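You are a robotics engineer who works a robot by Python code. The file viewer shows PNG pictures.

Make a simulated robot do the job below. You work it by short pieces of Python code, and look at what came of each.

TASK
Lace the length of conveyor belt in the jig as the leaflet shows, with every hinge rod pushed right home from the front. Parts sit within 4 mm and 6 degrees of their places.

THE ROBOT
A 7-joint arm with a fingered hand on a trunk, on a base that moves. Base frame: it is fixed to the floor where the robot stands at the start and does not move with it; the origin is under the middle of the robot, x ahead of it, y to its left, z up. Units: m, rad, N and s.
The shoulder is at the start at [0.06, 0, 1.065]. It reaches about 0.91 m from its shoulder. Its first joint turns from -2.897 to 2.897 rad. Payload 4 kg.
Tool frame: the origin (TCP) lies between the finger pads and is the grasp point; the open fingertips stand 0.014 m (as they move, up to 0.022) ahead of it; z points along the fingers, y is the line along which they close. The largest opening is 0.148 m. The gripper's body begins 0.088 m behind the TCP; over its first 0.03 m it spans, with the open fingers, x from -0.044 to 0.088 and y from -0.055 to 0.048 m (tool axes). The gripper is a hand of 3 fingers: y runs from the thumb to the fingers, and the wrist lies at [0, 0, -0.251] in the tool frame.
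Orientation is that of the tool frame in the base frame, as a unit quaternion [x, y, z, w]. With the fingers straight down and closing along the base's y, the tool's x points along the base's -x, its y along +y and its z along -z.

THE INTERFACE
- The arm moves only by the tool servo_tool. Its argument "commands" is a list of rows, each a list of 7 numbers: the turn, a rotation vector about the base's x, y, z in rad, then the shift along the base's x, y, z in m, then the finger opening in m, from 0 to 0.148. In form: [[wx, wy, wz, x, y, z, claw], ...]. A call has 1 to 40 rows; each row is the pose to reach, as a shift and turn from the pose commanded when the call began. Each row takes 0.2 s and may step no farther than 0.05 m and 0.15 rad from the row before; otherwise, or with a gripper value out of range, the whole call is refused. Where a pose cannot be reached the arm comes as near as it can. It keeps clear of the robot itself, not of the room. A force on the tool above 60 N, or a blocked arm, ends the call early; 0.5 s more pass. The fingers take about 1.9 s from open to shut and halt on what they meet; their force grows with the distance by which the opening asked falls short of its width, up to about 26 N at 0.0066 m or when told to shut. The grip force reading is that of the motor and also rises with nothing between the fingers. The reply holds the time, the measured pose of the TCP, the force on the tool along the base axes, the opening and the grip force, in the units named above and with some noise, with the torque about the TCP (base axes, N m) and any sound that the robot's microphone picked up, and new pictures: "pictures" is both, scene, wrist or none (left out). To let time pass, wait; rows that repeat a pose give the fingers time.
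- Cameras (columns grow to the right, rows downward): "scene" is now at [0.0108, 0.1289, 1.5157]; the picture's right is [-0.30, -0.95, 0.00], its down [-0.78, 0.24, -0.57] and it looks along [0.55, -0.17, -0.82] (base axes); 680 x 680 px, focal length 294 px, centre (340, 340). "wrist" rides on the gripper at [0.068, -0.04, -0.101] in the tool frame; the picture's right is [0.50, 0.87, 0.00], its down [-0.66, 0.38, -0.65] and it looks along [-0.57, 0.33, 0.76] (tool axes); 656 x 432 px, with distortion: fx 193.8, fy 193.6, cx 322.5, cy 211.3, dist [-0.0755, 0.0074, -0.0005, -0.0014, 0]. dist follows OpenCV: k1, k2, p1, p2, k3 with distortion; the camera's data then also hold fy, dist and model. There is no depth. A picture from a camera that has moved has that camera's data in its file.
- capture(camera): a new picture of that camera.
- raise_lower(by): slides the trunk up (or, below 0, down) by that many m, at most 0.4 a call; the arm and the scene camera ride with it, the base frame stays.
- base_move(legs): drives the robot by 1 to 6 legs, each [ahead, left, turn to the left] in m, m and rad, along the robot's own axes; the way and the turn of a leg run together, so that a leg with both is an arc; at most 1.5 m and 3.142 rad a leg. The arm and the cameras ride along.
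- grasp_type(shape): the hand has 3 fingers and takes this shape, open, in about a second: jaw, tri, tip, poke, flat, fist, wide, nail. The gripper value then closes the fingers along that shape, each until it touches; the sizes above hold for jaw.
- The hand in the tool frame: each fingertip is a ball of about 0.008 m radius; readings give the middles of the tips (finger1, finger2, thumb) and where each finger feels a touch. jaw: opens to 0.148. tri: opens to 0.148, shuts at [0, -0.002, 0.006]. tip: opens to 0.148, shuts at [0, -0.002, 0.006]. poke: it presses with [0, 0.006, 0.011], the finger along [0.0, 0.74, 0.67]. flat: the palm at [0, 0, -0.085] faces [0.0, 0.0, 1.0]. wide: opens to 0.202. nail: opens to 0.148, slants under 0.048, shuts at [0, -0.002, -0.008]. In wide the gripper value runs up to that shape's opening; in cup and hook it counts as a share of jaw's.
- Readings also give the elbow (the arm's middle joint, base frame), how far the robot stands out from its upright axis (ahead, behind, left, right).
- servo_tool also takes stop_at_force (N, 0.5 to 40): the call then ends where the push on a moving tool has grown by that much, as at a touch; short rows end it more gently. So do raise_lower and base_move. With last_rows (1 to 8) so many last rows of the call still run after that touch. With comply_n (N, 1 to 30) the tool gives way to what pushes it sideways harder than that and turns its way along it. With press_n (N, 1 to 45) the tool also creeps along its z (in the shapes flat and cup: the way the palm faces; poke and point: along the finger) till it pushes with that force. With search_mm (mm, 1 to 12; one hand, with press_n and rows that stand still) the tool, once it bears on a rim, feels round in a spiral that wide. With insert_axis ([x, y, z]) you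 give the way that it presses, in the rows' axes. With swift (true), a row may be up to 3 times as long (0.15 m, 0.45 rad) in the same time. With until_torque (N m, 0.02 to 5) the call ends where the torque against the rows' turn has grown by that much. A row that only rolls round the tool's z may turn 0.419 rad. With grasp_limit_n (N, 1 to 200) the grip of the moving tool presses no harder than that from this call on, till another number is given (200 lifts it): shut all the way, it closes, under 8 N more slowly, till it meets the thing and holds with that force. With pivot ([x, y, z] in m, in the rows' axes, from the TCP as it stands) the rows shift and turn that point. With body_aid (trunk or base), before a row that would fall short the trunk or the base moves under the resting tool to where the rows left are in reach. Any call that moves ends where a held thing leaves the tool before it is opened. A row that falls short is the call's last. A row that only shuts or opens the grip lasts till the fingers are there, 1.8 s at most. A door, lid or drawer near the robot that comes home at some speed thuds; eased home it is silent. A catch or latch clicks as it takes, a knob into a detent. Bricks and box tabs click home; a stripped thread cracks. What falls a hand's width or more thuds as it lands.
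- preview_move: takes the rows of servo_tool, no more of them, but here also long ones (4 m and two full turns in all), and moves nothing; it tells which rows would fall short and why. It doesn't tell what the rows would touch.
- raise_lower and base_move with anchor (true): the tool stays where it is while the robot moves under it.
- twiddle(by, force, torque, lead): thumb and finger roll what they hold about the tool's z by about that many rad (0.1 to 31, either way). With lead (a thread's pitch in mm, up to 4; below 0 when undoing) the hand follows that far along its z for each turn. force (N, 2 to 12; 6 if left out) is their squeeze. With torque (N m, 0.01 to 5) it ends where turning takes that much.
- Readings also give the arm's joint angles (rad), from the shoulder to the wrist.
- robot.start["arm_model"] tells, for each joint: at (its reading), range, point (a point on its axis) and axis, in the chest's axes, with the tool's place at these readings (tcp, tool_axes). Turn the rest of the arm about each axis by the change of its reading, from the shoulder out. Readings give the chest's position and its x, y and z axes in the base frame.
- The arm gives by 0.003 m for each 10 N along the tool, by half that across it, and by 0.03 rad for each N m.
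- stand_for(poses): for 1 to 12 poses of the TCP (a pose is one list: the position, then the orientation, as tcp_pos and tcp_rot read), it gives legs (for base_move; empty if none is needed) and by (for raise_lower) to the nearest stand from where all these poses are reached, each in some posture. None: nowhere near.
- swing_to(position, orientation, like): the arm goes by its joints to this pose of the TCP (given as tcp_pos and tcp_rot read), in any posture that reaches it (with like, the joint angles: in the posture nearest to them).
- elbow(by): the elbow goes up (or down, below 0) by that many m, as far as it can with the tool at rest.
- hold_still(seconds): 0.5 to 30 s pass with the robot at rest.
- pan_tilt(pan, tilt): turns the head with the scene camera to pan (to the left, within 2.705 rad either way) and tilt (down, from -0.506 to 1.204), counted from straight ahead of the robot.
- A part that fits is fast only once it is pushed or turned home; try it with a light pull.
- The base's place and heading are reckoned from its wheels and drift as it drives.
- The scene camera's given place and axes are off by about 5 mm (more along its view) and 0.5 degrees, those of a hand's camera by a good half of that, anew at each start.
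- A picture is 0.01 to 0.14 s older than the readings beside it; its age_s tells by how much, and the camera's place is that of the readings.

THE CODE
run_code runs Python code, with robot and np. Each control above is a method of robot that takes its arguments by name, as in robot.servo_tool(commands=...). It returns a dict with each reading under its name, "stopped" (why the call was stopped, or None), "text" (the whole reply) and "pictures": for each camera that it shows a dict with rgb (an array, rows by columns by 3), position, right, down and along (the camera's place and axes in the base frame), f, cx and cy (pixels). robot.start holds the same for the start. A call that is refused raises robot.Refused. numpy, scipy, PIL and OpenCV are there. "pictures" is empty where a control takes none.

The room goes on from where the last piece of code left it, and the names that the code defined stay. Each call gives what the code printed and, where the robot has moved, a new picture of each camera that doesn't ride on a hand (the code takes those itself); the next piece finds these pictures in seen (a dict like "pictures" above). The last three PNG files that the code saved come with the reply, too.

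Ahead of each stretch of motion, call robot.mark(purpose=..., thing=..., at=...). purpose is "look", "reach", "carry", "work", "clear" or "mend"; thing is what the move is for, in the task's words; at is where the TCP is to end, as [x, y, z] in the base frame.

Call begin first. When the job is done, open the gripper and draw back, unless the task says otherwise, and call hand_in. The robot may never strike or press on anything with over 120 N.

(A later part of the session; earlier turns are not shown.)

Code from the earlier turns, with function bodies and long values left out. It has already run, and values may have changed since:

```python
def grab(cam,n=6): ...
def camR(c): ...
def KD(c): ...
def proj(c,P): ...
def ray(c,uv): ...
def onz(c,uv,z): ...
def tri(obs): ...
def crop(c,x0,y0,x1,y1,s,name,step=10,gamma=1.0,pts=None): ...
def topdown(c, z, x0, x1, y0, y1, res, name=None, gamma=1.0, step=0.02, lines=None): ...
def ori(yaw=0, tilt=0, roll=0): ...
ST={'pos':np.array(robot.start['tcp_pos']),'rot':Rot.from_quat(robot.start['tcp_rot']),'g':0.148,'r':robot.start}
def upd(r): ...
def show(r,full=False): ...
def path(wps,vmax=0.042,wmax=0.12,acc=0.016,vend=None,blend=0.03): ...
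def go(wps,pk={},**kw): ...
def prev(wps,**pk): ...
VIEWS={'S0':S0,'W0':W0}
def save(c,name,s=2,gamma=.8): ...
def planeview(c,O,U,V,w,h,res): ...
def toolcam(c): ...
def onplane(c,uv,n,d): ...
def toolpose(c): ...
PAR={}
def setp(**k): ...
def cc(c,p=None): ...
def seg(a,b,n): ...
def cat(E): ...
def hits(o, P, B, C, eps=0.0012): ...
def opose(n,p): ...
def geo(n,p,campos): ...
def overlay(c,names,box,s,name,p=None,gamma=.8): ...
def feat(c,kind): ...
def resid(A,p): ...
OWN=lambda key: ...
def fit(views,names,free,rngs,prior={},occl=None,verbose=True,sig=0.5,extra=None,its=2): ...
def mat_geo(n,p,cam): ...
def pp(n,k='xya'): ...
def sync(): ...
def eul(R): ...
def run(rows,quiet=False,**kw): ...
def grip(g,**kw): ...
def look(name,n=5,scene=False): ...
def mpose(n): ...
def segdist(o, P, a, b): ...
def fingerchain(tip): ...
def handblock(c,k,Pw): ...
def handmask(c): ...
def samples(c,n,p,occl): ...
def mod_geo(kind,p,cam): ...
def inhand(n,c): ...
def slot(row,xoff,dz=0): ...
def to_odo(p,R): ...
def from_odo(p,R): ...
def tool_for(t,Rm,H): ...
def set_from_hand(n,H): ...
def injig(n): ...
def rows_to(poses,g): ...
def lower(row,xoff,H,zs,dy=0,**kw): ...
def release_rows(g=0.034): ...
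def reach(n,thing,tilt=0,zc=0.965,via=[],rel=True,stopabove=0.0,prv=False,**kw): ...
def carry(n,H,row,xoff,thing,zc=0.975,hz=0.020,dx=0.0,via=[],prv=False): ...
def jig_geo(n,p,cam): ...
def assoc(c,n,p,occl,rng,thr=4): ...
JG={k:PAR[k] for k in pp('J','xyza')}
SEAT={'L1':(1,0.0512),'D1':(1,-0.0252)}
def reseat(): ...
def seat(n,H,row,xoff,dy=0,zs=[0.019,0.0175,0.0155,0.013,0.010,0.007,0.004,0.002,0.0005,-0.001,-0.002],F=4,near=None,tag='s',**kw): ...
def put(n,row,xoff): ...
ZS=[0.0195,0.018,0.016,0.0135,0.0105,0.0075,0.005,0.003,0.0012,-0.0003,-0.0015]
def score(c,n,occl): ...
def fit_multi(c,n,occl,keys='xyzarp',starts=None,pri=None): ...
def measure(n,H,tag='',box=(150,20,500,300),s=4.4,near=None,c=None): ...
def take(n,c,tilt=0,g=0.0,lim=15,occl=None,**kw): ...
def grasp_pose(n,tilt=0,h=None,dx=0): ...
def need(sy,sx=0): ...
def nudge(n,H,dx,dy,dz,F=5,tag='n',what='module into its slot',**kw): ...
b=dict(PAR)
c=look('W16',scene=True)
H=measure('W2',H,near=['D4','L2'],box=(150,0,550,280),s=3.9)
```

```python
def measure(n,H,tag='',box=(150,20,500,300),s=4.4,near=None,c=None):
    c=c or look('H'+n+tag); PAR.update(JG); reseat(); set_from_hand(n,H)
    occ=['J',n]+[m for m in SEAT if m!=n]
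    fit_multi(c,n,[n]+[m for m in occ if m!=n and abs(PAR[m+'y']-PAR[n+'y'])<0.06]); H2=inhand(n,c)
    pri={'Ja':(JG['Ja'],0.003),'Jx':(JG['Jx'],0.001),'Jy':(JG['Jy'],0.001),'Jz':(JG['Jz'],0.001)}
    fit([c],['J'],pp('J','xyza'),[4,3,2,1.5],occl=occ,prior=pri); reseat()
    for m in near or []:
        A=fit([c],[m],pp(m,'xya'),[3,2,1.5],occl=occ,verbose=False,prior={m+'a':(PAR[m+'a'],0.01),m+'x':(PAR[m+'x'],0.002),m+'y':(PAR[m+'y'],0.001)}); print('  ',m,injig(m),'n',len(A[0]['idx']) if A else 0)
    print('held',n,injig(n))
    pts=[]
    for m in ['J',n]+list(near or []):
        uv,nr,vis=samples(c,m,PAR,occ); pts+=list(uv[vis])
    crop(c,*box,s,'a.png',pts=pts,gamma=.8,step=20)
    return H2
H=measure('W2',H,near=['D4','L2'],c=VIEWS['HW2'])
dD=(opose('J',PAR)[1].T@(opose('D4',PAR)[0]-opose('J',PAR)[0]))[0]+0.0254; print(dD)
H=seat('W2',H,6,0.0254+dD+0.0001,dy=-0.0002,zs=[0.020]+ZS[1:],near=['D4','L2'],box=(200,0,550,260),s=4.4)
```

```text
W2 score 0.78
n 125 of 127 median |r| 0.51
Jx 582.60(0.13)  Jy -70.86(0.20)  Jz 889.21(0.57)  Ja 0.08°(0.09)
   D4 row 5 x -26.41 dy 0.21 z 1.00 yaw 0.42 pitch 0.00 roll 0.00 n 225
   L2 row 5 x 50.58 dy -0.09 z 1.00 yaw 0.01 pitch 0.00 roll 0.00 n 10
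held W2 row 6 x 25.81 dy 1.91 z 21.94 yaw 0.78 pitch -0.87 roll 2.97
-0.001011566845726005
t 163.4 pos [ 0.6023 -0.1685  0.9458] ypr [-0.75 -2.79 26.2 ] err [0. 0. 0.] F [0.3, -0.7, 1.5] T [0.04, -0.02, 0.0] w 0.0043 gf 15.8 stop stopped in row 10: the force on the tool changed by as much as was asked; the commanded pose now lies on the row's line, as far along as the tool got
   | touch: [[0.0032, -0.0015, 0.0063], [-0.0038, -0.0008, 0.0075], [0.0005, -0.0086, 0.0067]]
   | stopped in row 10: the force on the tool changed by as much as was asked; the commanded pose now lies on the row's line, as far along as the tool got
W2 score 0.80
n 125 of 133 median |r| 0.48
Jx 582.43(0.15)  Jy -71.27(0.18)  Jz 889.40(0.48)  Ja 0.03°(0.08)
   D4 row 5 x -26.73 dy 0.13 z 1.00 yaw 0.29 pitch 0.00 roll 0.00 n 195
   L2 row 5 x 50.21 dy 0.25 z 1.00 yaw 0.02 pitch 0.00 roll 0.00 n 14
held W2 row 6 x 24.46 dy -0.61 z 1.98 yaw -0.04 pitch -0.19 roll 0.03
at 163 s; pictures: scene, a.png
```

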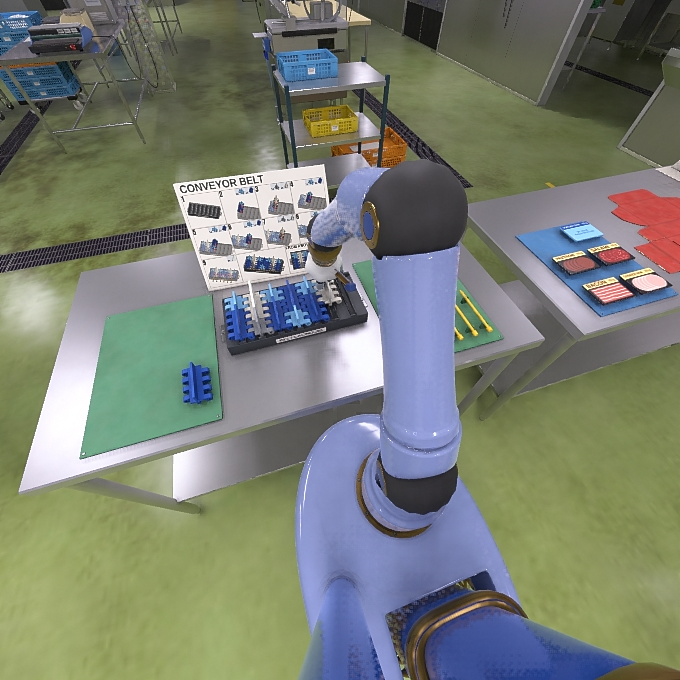

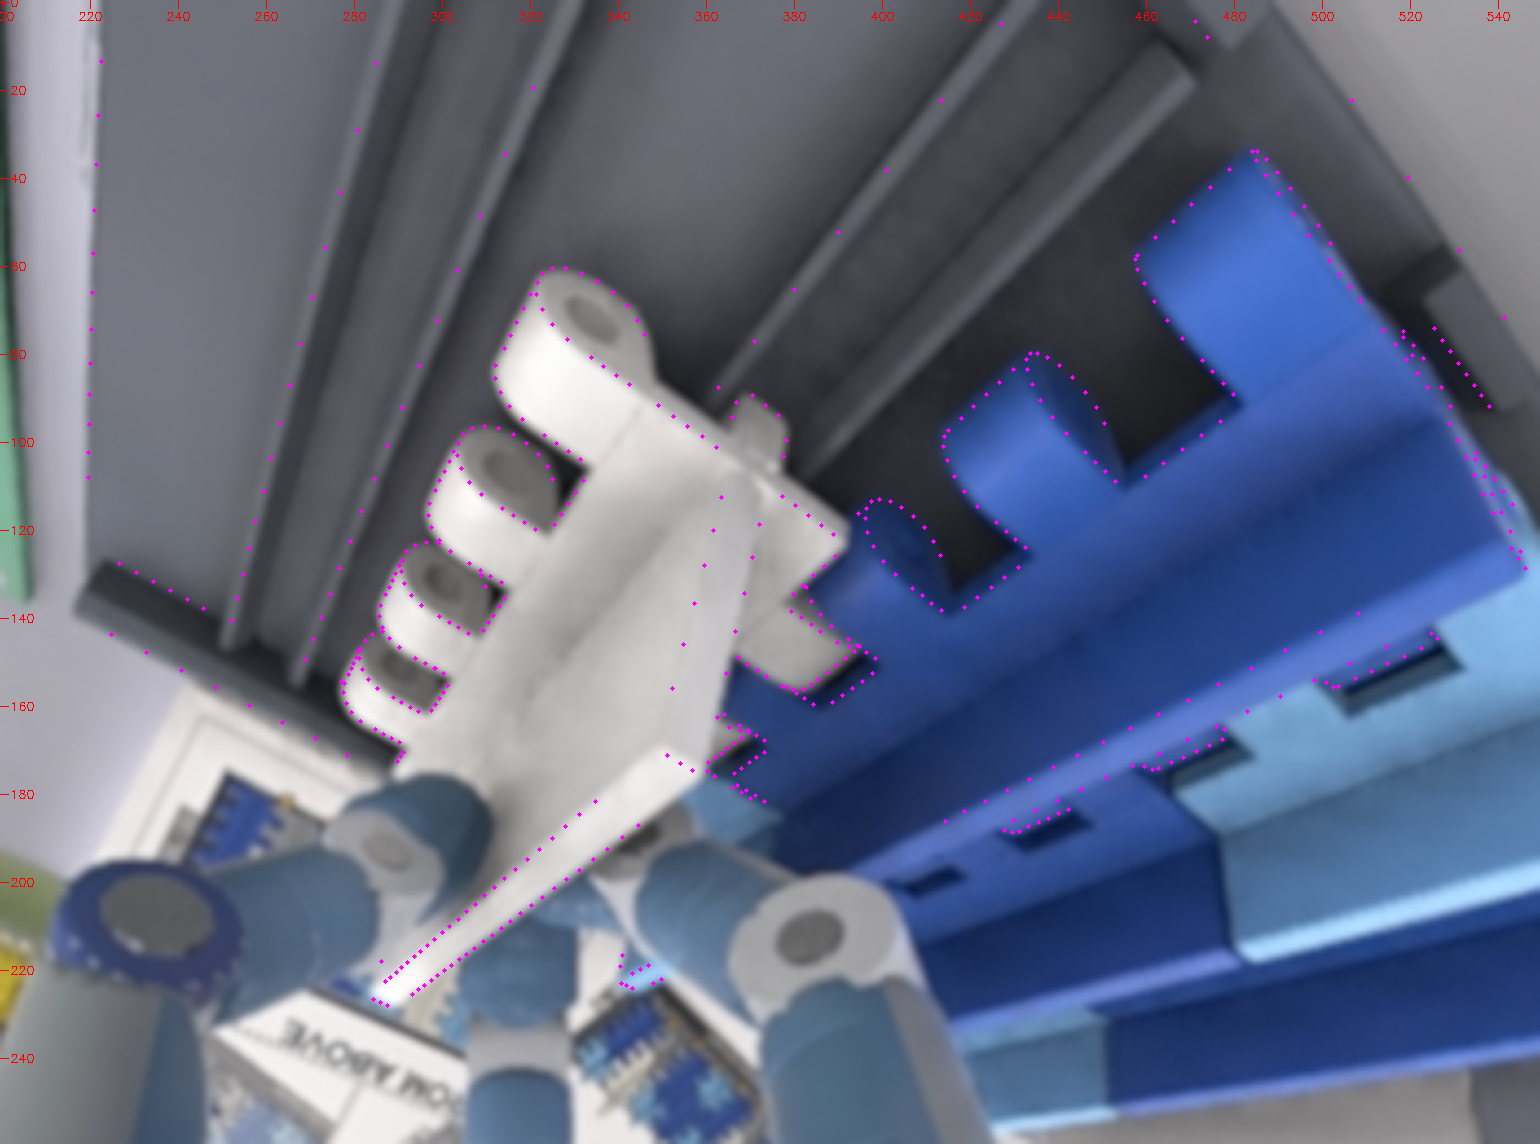

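```python
SEAT['W2']=(6,0.0246); PAR.update(JG); reseat()
for v in ['W13','W14']:
    b=dict(PAR); s=fit_multi(VIEWS[v],'G2',['G2'],keys='xya'); print(v,[round(float(PAR[k]-b[k])*1e3,1) for k in pp('G2','xya')])
    if s<0.6: PAR.update(b)
reach('G2','',tilt=16,zc=0.985,prv=True)
r=reach('G2','short grey module for row 6',tilt=16,zc=0.985)
c=look('W17',scene=True)
H=take('G2',c,tilt=16)
PAR.update(JG)
r=carry('G2',H,6,-0.0515,'short grey module to the front of row 6',zc=0.995,hz=0.023,dx=-0.004,via=[((0.535,-0.27,0.995),tool_for(*slot(6,-0.05,0),H)[1])])
H=measure('G2',H,near=['D4','W2'],box=(150,20,550,300),s=3.9)
```

```text
G2 score 0.73
W13 [0.7, 2.5, 11.9]
G2 score 0.69
W14 [0.3, -2.7, -12.0]
14 every row is in reach
fingertips at the last pose, as now bent (base frame): [[0.67, -0.455, 0.906], [0.679, -0.461, 0.909], [0.665, -0.471, 0.907]]
t 168.0 pos [ 0.6727 -0.4599  0.9123] ypr [-33.6   -0.27  16.1 ] err [ 1.9 -1.3  1.3] F [-0.4, -0.4, 0.4] T [-0.02, 0.0, 0.01] w 0.0384 gf 0.0 stop None
miss [ 1.9 -1.3  1.3] [-0.07 -0.27  0.1 ]
G2 score 0.70
moved [-0.1, -3.33, 0.92] 0.6125070755822648
corr [-2.1 -2.  -0.3] [ 0.69  0.27 -0.1 ]
t 169.8 pos [ 0.6692 -0.4613  0.9115] ypr [-33.15  -0.27  16.05] err [ 0.5 -0.7  0.8] F [0.0, -0.3, 0.0] T [0.0, 0.0, 0.02] w 0.0056 gf 14.6 stop None
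   | touch: [[0.0043, -0.0008, 0.0059], [-0.0056, 0.0005, 0.0064], [-0.0004, -0.0074, 0.0061]]
[[0.0057, 0.0053, 0.0066], [-0.0078, 0.0063, 0.0053], [0.0001, -0.0121, 0.0054]]
G2 score 0.75
H [ 0.0131 -0.004   0.0545] [ 2.1482 -0.4152  0.1352]
t 173.2 pos [ 0.5236 -0.1679  0.9672] ypr [-1.88  0.22 15.41] err [-0.6  0.   1.4] F [0.1, 0.4, -1.2] T [0.01, 0.02, 0.0] w 0.0056 gf 14.6 stop None
   | touch: [[0.0032, 0.0004, 0.0037], [-0.0041, -0.0004, 0.0053], [0.0006, -0.0074, 0.0061]]
G2 score 0.68
n 135 of 154 median |r| 0.38
Jx 582.31(0.43)  Jy -71.46(0.30)  Jz 887.95(0.80)  Ja 0.06°(0.10)
   D4 row 5 x -26.09 dy 0.72 z 1.00 yaw 0.05 pitch 0.00 roll 0.00 n 71
   W2 row 6 x 27.19 dy 0.60 z 1.00 yaw 0.31 pitch 0.00 roll 0.00 n 104
held G2 row 6 x -56.33 dy 3.31 z 24.46 yaw 0.81 pitch -0.13 roll 2.40
at 173 s; pictures: scene, b.png, a.png
```

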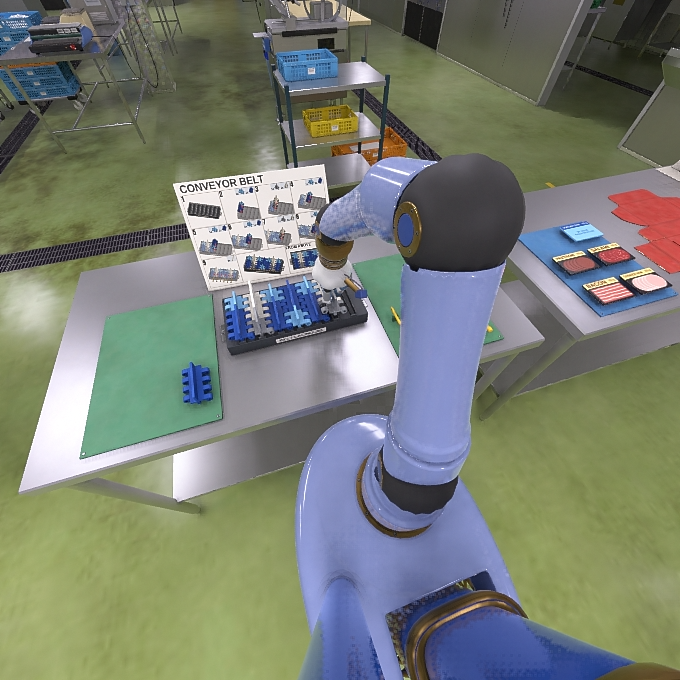

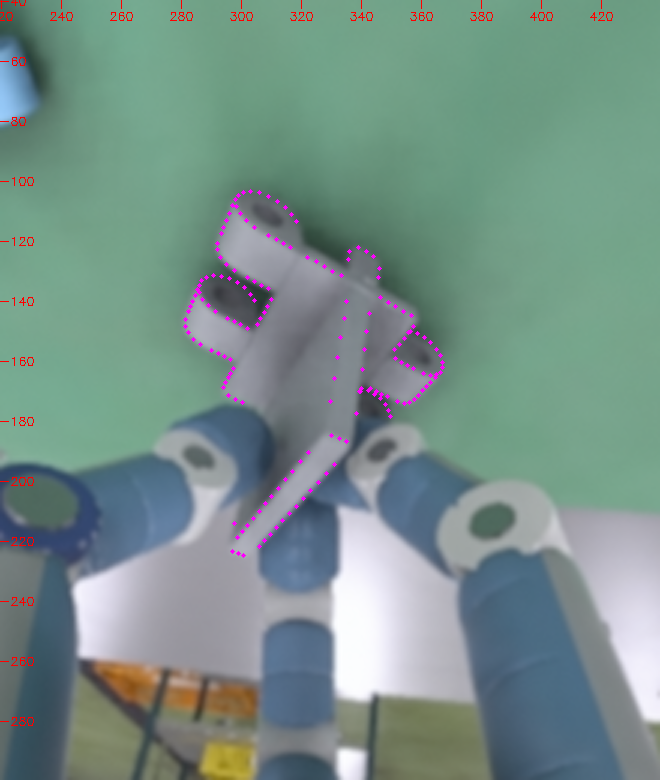

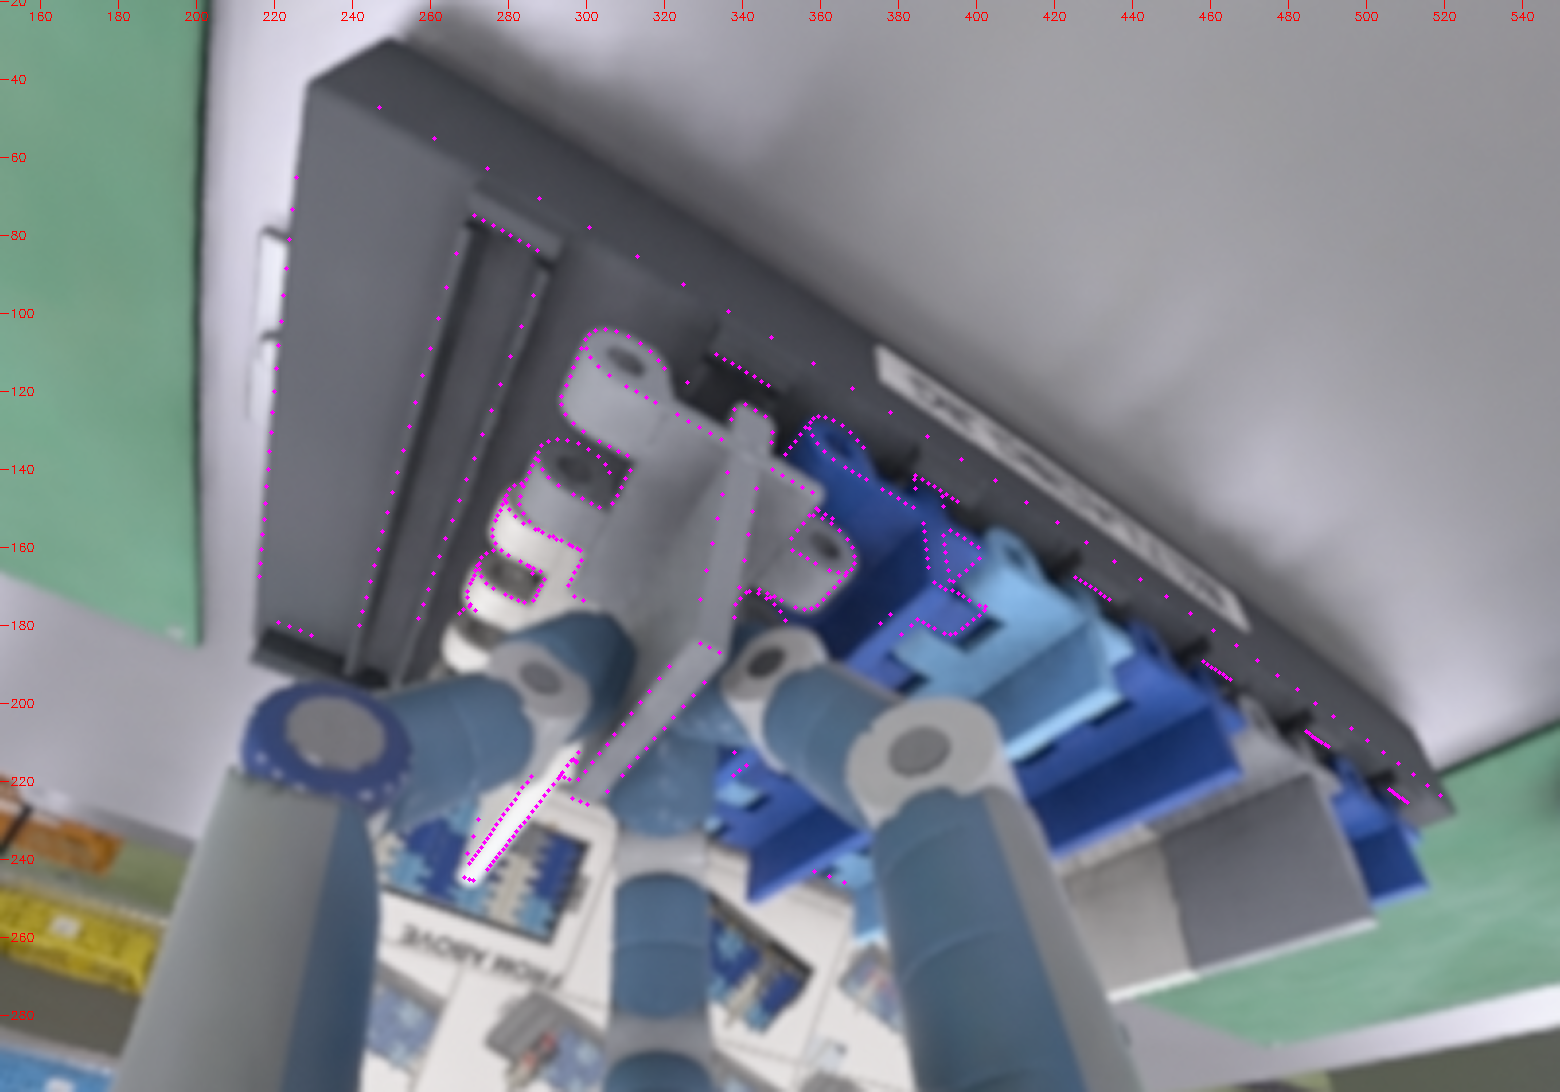

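```python
c=VIEWS['HG2']; occ=['J','G2']+list(SEAT)
for m in ['W2','D4','L4']:
    b=dict(PAR); fit([c],[m],pp(m,'xyz'),[3,2,1.5],occl=occ); print(m,injig(m)); PAR.update(b)
JG0=dict(JG); JG['Jz']=0.8897
H=measure('G2',H,near=['D4','W2','L4'],c=c,box=(200,40,480,280),s=5)
```

```text
n 105 of 115 median |r| 0.14
W2x 606.63(1.16)  W2y -173.12(0.30)  W2z 37.22(1.03)
W2 row 6 x 24.21 dy -0.09 z 4.26 yaw 0.31 pitch 0.00 roll 0.00
n 73 of 90 median |r| 0.30
D4x 555.09(1.02)  D4y -122.95(1.00)  D4z 37.83(1.65)
D4 row 5 x -27.28 dy -0.66 z 4.87 yaw 0.05 pitch 0.00 roll 0.00
n 52 of 61 median |r| 0.35
L4x 530.27(1.63)  L4y -71.07(2.54)  L4z 36.53(2.93)
L4 row 4 x -52.04 dy 0.45 z 3.58 yaw 0.00 pitch 0.00 roll 0.00
G2 score 0.69
n 140 of 155 median |r| 0.30
Jx 581.63(0.41)  Jy -71.18(0.27)  Jz 889.54(0.75)  Ja 0.07°(0.10)
   D4 row 5 x -25.63 dy 0.22 z 1.00 yaw 0.15 pitch 0.00 roll 0.00 n 70
   W2 row 6 x 26.46 dy 0.00 z 1.00 yaw 0.19 pitch 0.00 roll 0.00 n 102
   L4 row 4 x -50.98 dy 0.53 z 1.00 yaw 0.02 pitch 0.00 roll 0.00 n 52
held G2 row 6 x -55.95 dy 3.06 z 23.44 yaw 0.89 pitch -0.28 roll 2.65
at 173 s; pictures: a.png
```

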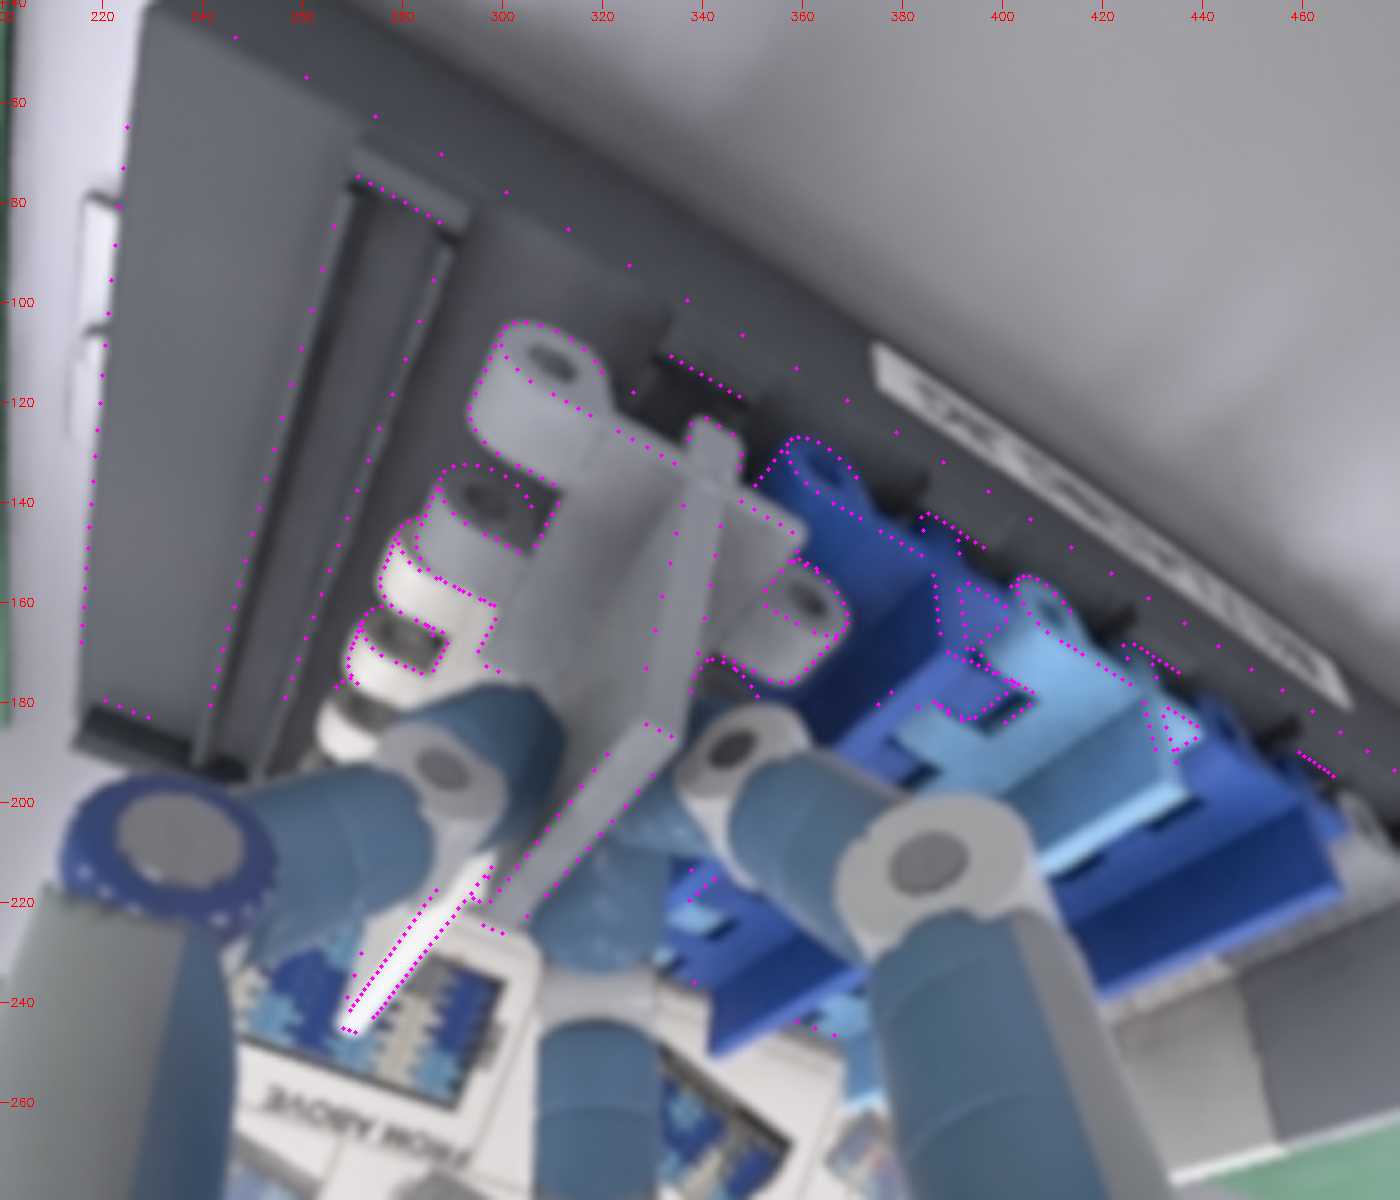

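```python
H=seat('G2',H,6,-0.0514,dy=-0.0002,zs=[0.022,0.0205,0.019,0.017,0.0145,0.0115,0.0085,0.006,0.004,0.002,0.0005,-0.001],near=['D4','W2','L4'],box=(200,40,480,280),s=5)
```

```text
t 176.3 pos [ 0.53   -0.1675  0.9451] ypr [-2.89 -2.34 15.19] err [0. 0. 0.] F [0.6, 1.0, 1.6] T [0.01, 0.01, 0.01] w 0.0056 gf 15.0 stop stopped in row 12: the force on the tool changed by as much as was asked; the commanded pose now lies on the row's line, as far along as the tool got
   | touch: [[0.0044, -0.0012, 0.0055], [-0.004, -0.0011, 0.0057], [0.0003, -0.0079, 0.0059]]
   | stopped in row 12: the force on the tool changed by as much as was asked; the commanded pose now lies on the row's line, as far along as the tool got
G2 score 0.74
n 136 of 145 median |r| 0.22
Jx 582.73(0.40)  Jy -70.62(0.29)  Jz 889.58(0.69)  Ja 0.03°(0.09)
   D4 row 5 x -25.66 dy -0.09 z 1.00 yaw 0.27 pitch 0.00 roll 0.00 n 78
   W2 row 6 x 25.92 dy -0.28 z 1.00 yaw 0.11 pitch 0.00 roll 0.00 n 104
   L4 row 4 x -50.90 dy 0.07 z 1.00 yaw 0.04 pitch 0.00 roll 0.00 n 32
held G2 row 6 x -50.54 dy -0.03 z 1.58 yaw -0.25 pitch -0.54 roll 0.07
at 176 s; pictures: scene, a.png
```

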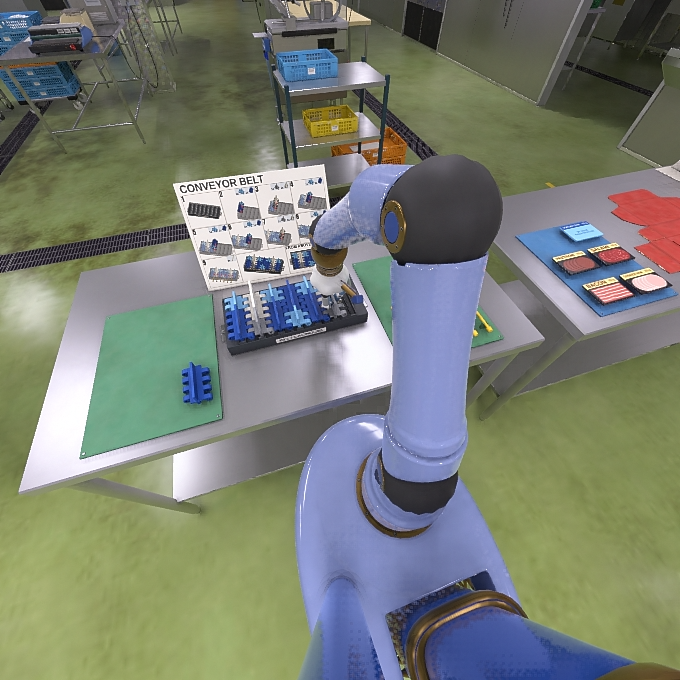

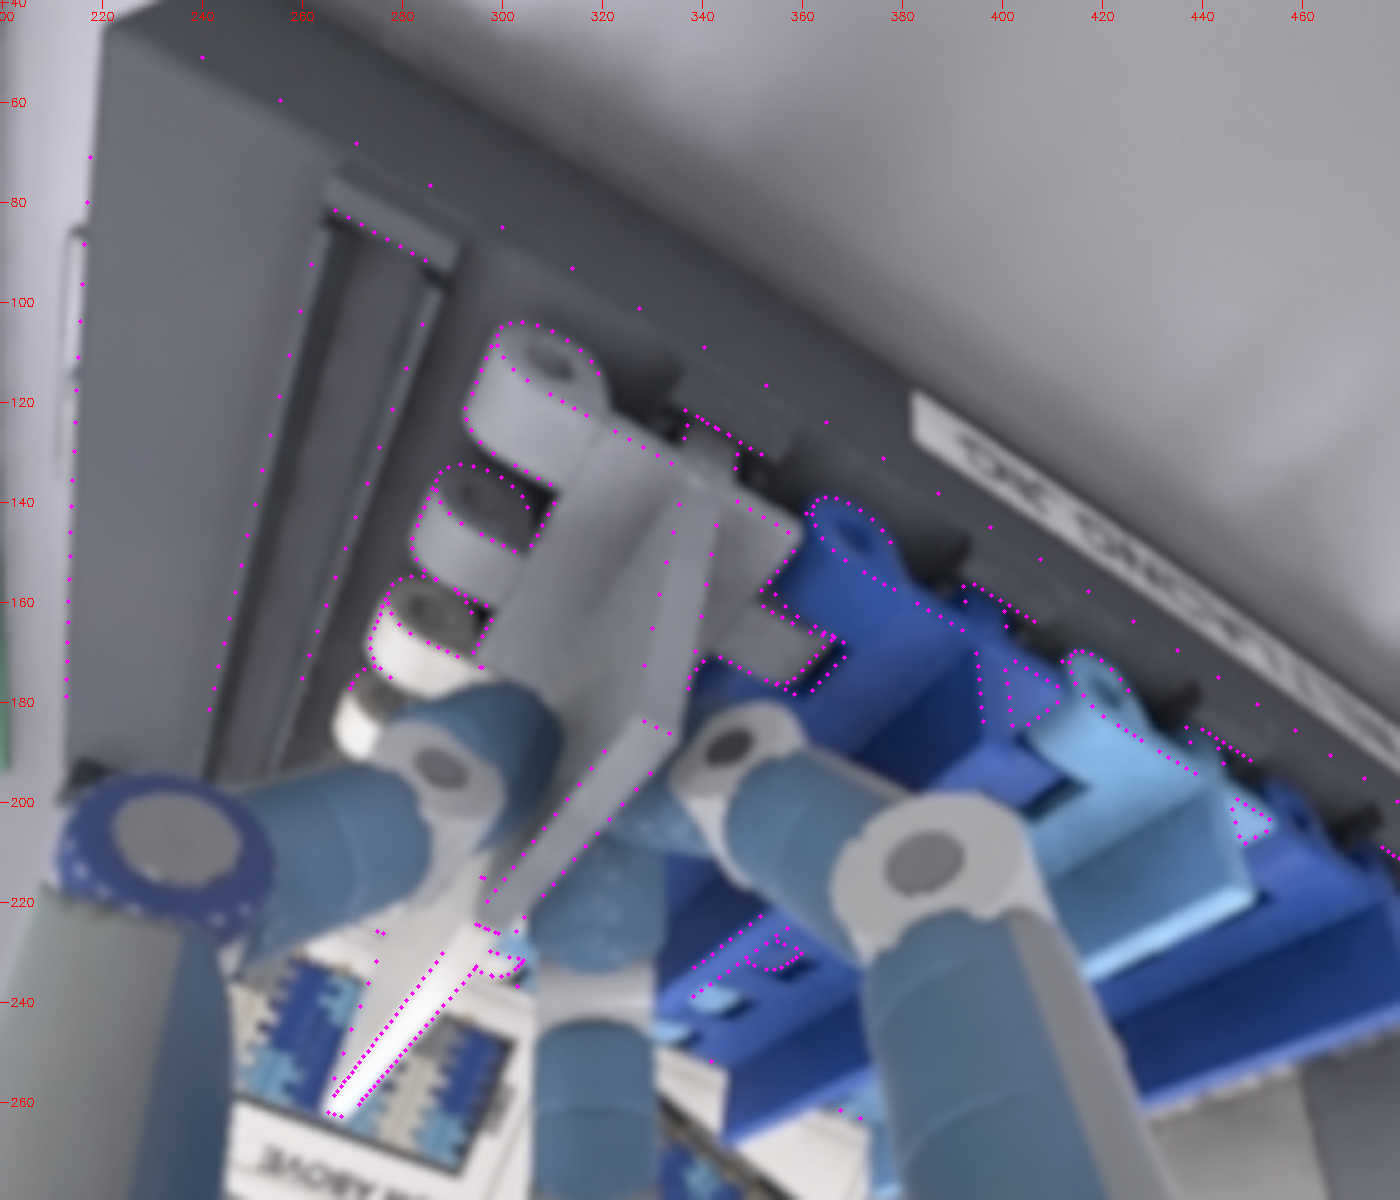

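```python
SEAT['G2']=(6,-0.0510); JG.update(JG0); JG['Jz']=0.888; PAR.update(JG); reseat()
PAR['L5y']-=0.002
reach('L5','',tilt=6,zc=0.975,h=0.017,prv=True)
r=reach('L5','short light-blue module for row 7',tilt=6,zc=0.975,h=0.017)
c=look('W18',scene=True); save(c,'c.png')
H=take('L5',c,tilt=6,h=0.0145)
PAR.update(JG)
r=carry('L5',H,7,0.0492,'short light-blue module to the back of row 7',zc=0.968,hz=0.022)
H=measure('L5',H,near=['W2','G2'],box=(150,0,550,280),s=3.9)
```

```text
16 every row is in reach
fingertips at the last pose, as now bent (base frame): [[0.58, -0.549, 0.888], [0.591, -0.549, 0.89], [0.586, -0.565, 0.887]]
t 181.4 pos [ 0.5852 -0.5527  0.89  ] ypr [1.69 0.03 6.01] err [-0.5 -2.3 -3.3] F [-0.2, -0.2, 0.6] T [0.01, 0.02, -0.04] w 0.0394 gf 0.1 stop None
miss [-0.5 -2.3 -3.3] [0.22 0.03 0.01]
L5 score 0.82
moved [0.23, 1.11, -0.31] 0.2520767552604677
corr [0.7 3.4 0.5] [ 0.03 -0.03 -0.01]
t 183.0 pos [ 0.5862 -0.5468  0.8912] ypr [1.67 0.02 6.01] err [-0.2  0.1 -2.6] F [-0.3, 0.7, 0.2] T [-0.01, -0.02, 0.0] w 0.0059 gf 0.4 stop None
   | touch: [[0.0098, -0.0011, 0.0072], [-0.0095, -0.0008, 0.0063], [0.0, -0.0071, 0.0066]]
t 183.6 pos [ 0.5862 -0.547   0.8909] ypr [1.67 0.02 6.  ] err [-0.2 -0.1 -2.9] F [-0.1, 1.0, -0.2] T [0.02, -0.01, 0.03] w 0.0059 gf 15.4 stop None
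   | mean force: [0.29, -0.24, 0.02]
   | touch: [[0.0017, 0.0015, 0.005], -, [-0.0003, -0.0065, 0.0057]]
[[0.0046, 0.0053, 0.0055], [-0.0063, 0.0058, 0.0041], [0.0003, -0.0122, 0.0052]]
L5 score 0.76
H [ 0.0025 -0.002   0.0353] [ 0.2698 -0.4077  1.4973]
t 186.9 pos [ 0.6304 -0.2211  0.947 ] ypr [ 0.02 -1.65  5.67] err [-0.3 -0.3 -1.2] F [0.4, -0.4, -0.6] T [-0.01, -0.01, 0.0] w 0.0054 gf 14.2 stop None
   | touch: [-, -, [0.0003, -0.0074, 0.0053]]
L5 score 0.75
n 63 of 67 median |r| 0.37
Jx 583.71(0.37)  Jy -71.13(0.24)  Jz 888.12(0.80)  Ja 0.13°(0.13)
   W2 row 6 x 23.57 dy -1.17 z 1.00 yaw 0.04 pitch 0.00 roll 0.00 n 131
   G2 row 6 x -51.96 dy -0.89 z 1.00 yaw -0.29 pitch 0.00 roll 0.00 n 92
held L5 row 7 x 48.55 dy 0.46 z 23.73 yaw 0.44 pitch -0.42 roll 1.22
at 187 s; pictures: scene, c.png, b.png, a.png
```

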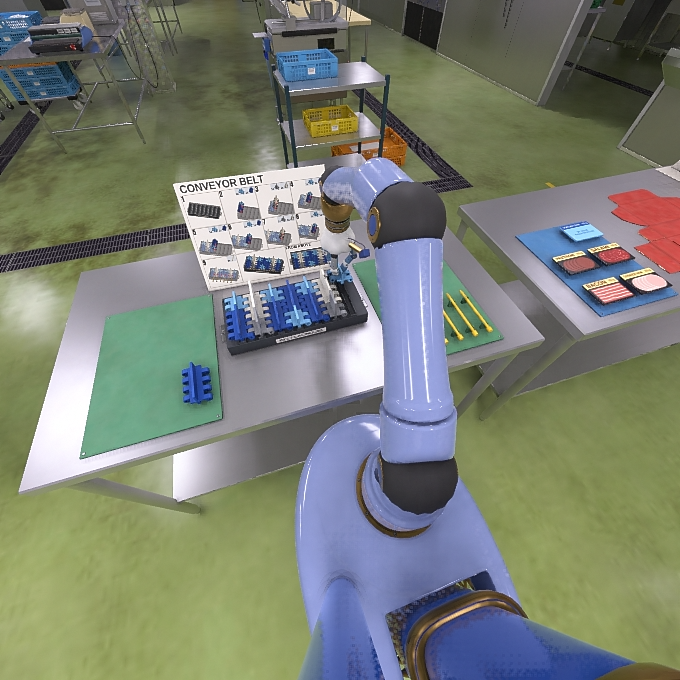

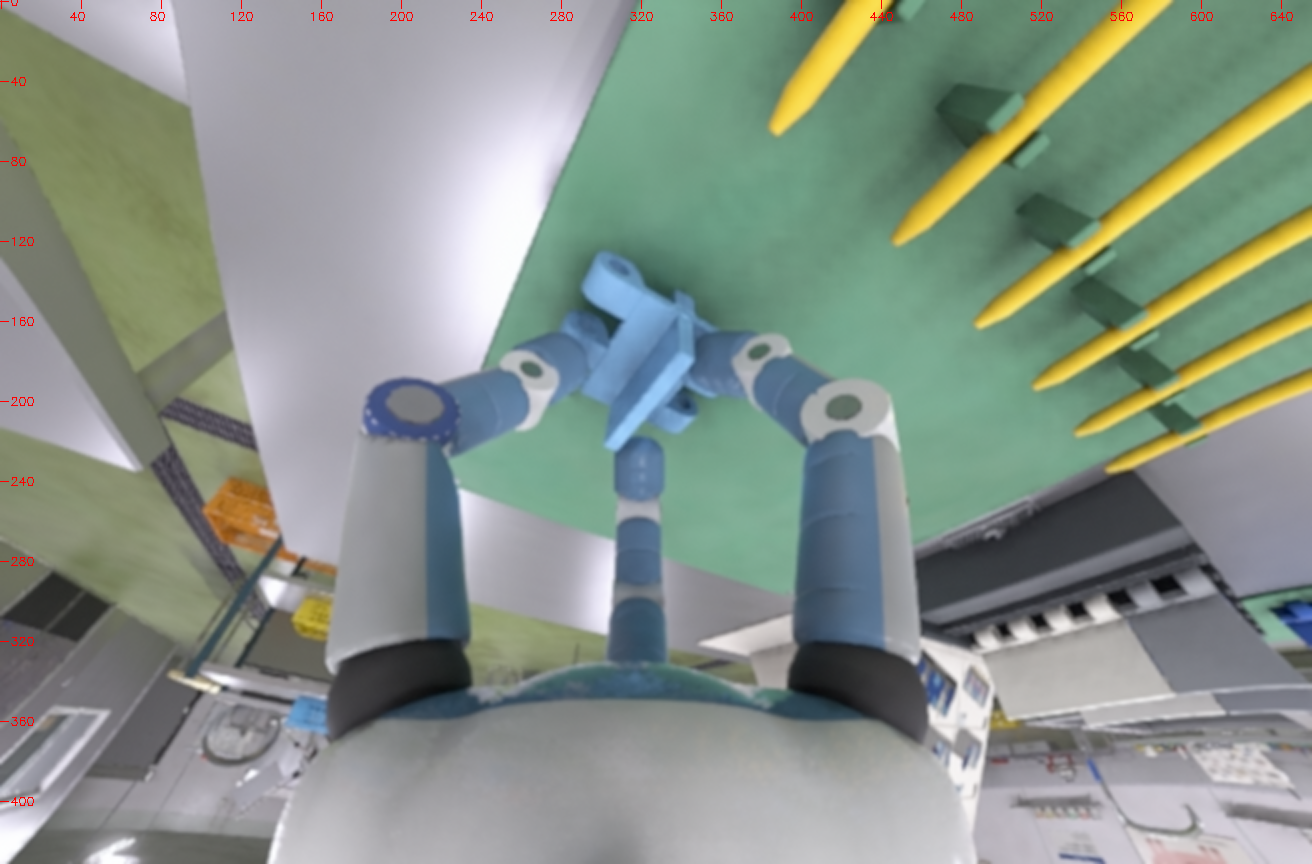

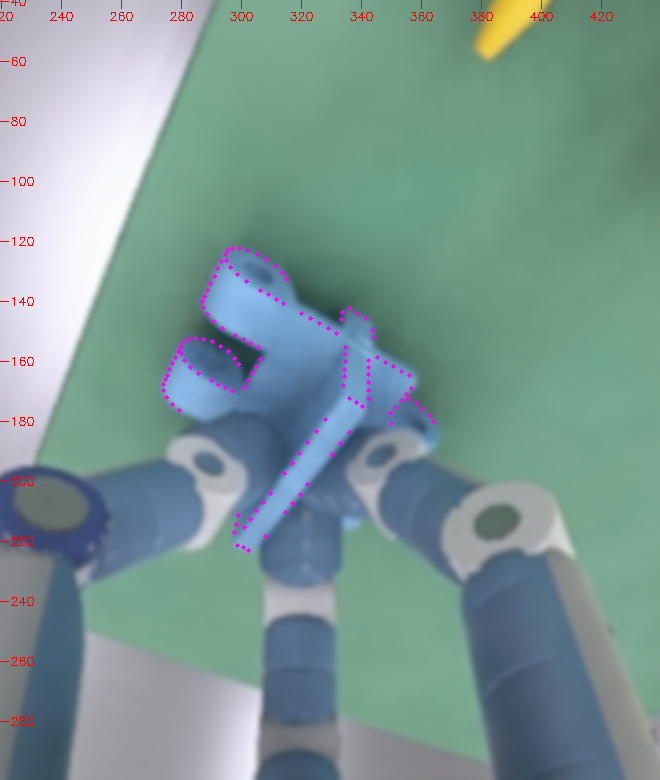

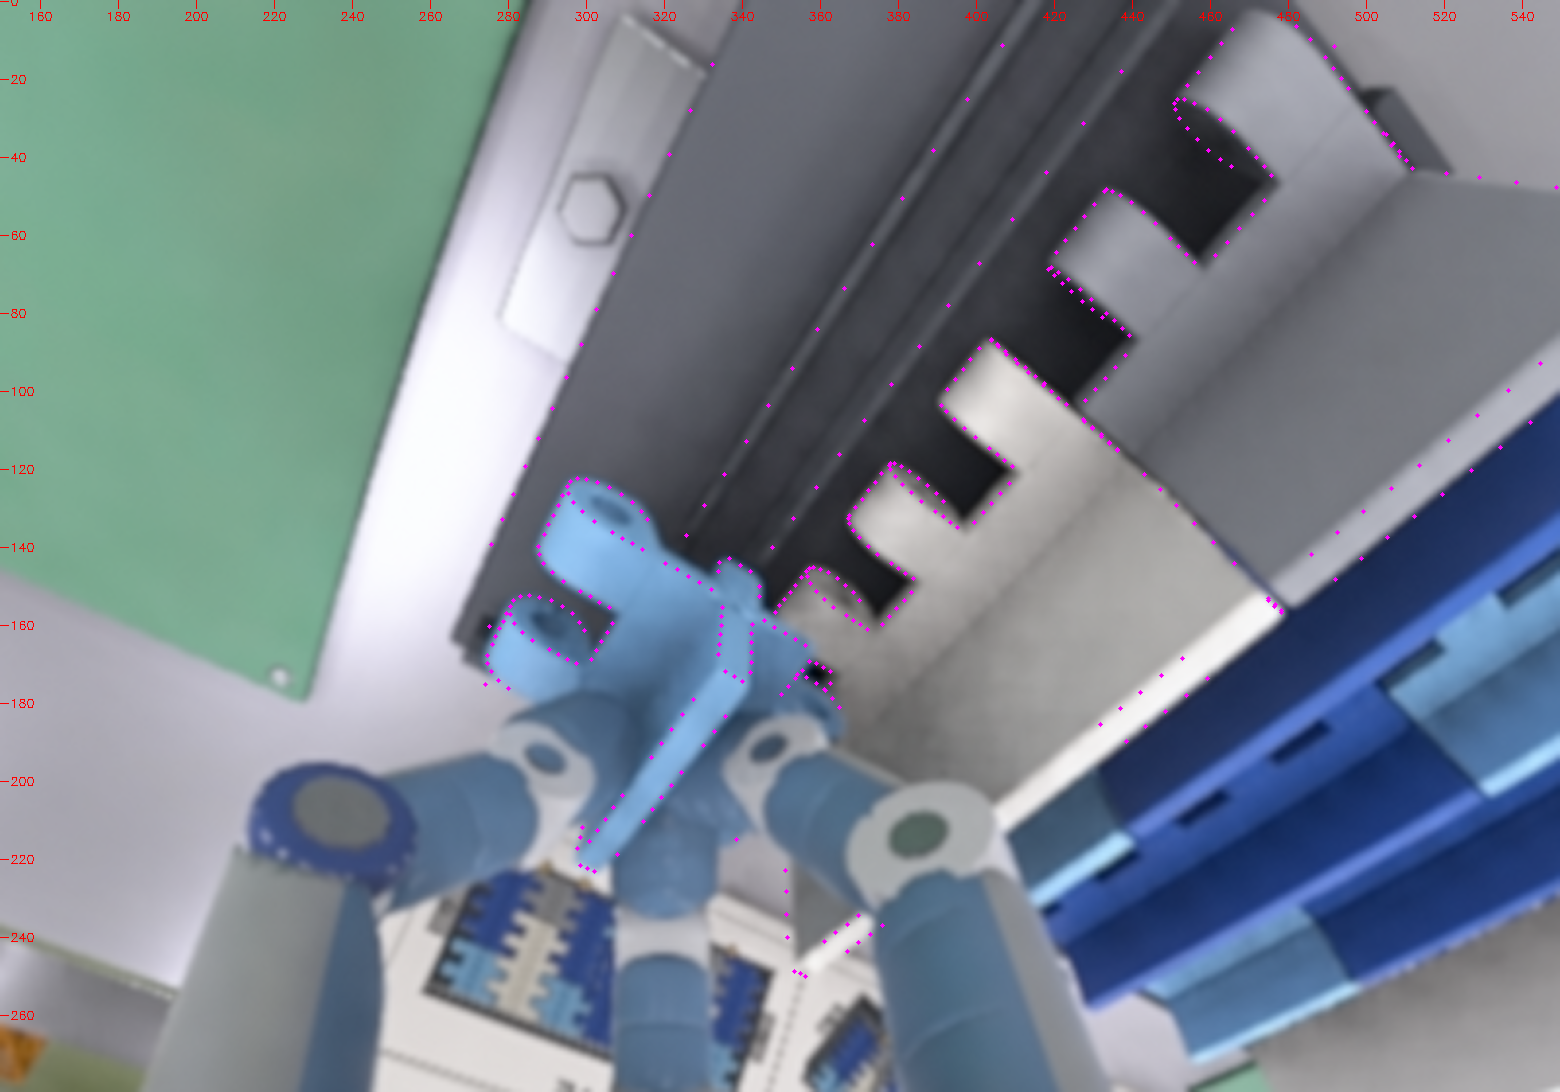

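```python
H=seat('L5',H,7,0.0487,dy=-0.0004,zs=[0.021]+ZS[1:],near=['W2','G2'],box=(200,40,480,260),s=5.5)
```

```text
t 189.4 pos [ 0.6301 -0.2205  0.9231] ypr [-0.78 -2.81  5.34] err [-0.9  0.3  0.2] F [-0.3, 1.8, 2.2] T [-0.04, 0.0, 0.04] w 0.0054 gf 14.6 stop None
   | touch: [-, -, [-0.0002, -0.0063, 0.0054]]
L5 score 0.75
n 56 of 61 median |r| 0.46
Jx 583.02(0.38)  Jy -70.40(0.22)  Jz 888.84(0.73)  Ja 0.15°(0.13)
   W2 row 6 x 23.57 dy -0.81 z 1.00 yaw 0.01 pitch 0.00 roll 0.00 n 131
   G2 row 6 x -51.87 dy -0.66 z 1.00 yaw -0.24 pitch 0.00 roll 0.00 n 82
held L5 row 7 x 48.65 dy -0.41 z -0.15 yaw 0.38 pitch -0.24 roll -0.25
at 189 s; pictures: scene, a.png
```

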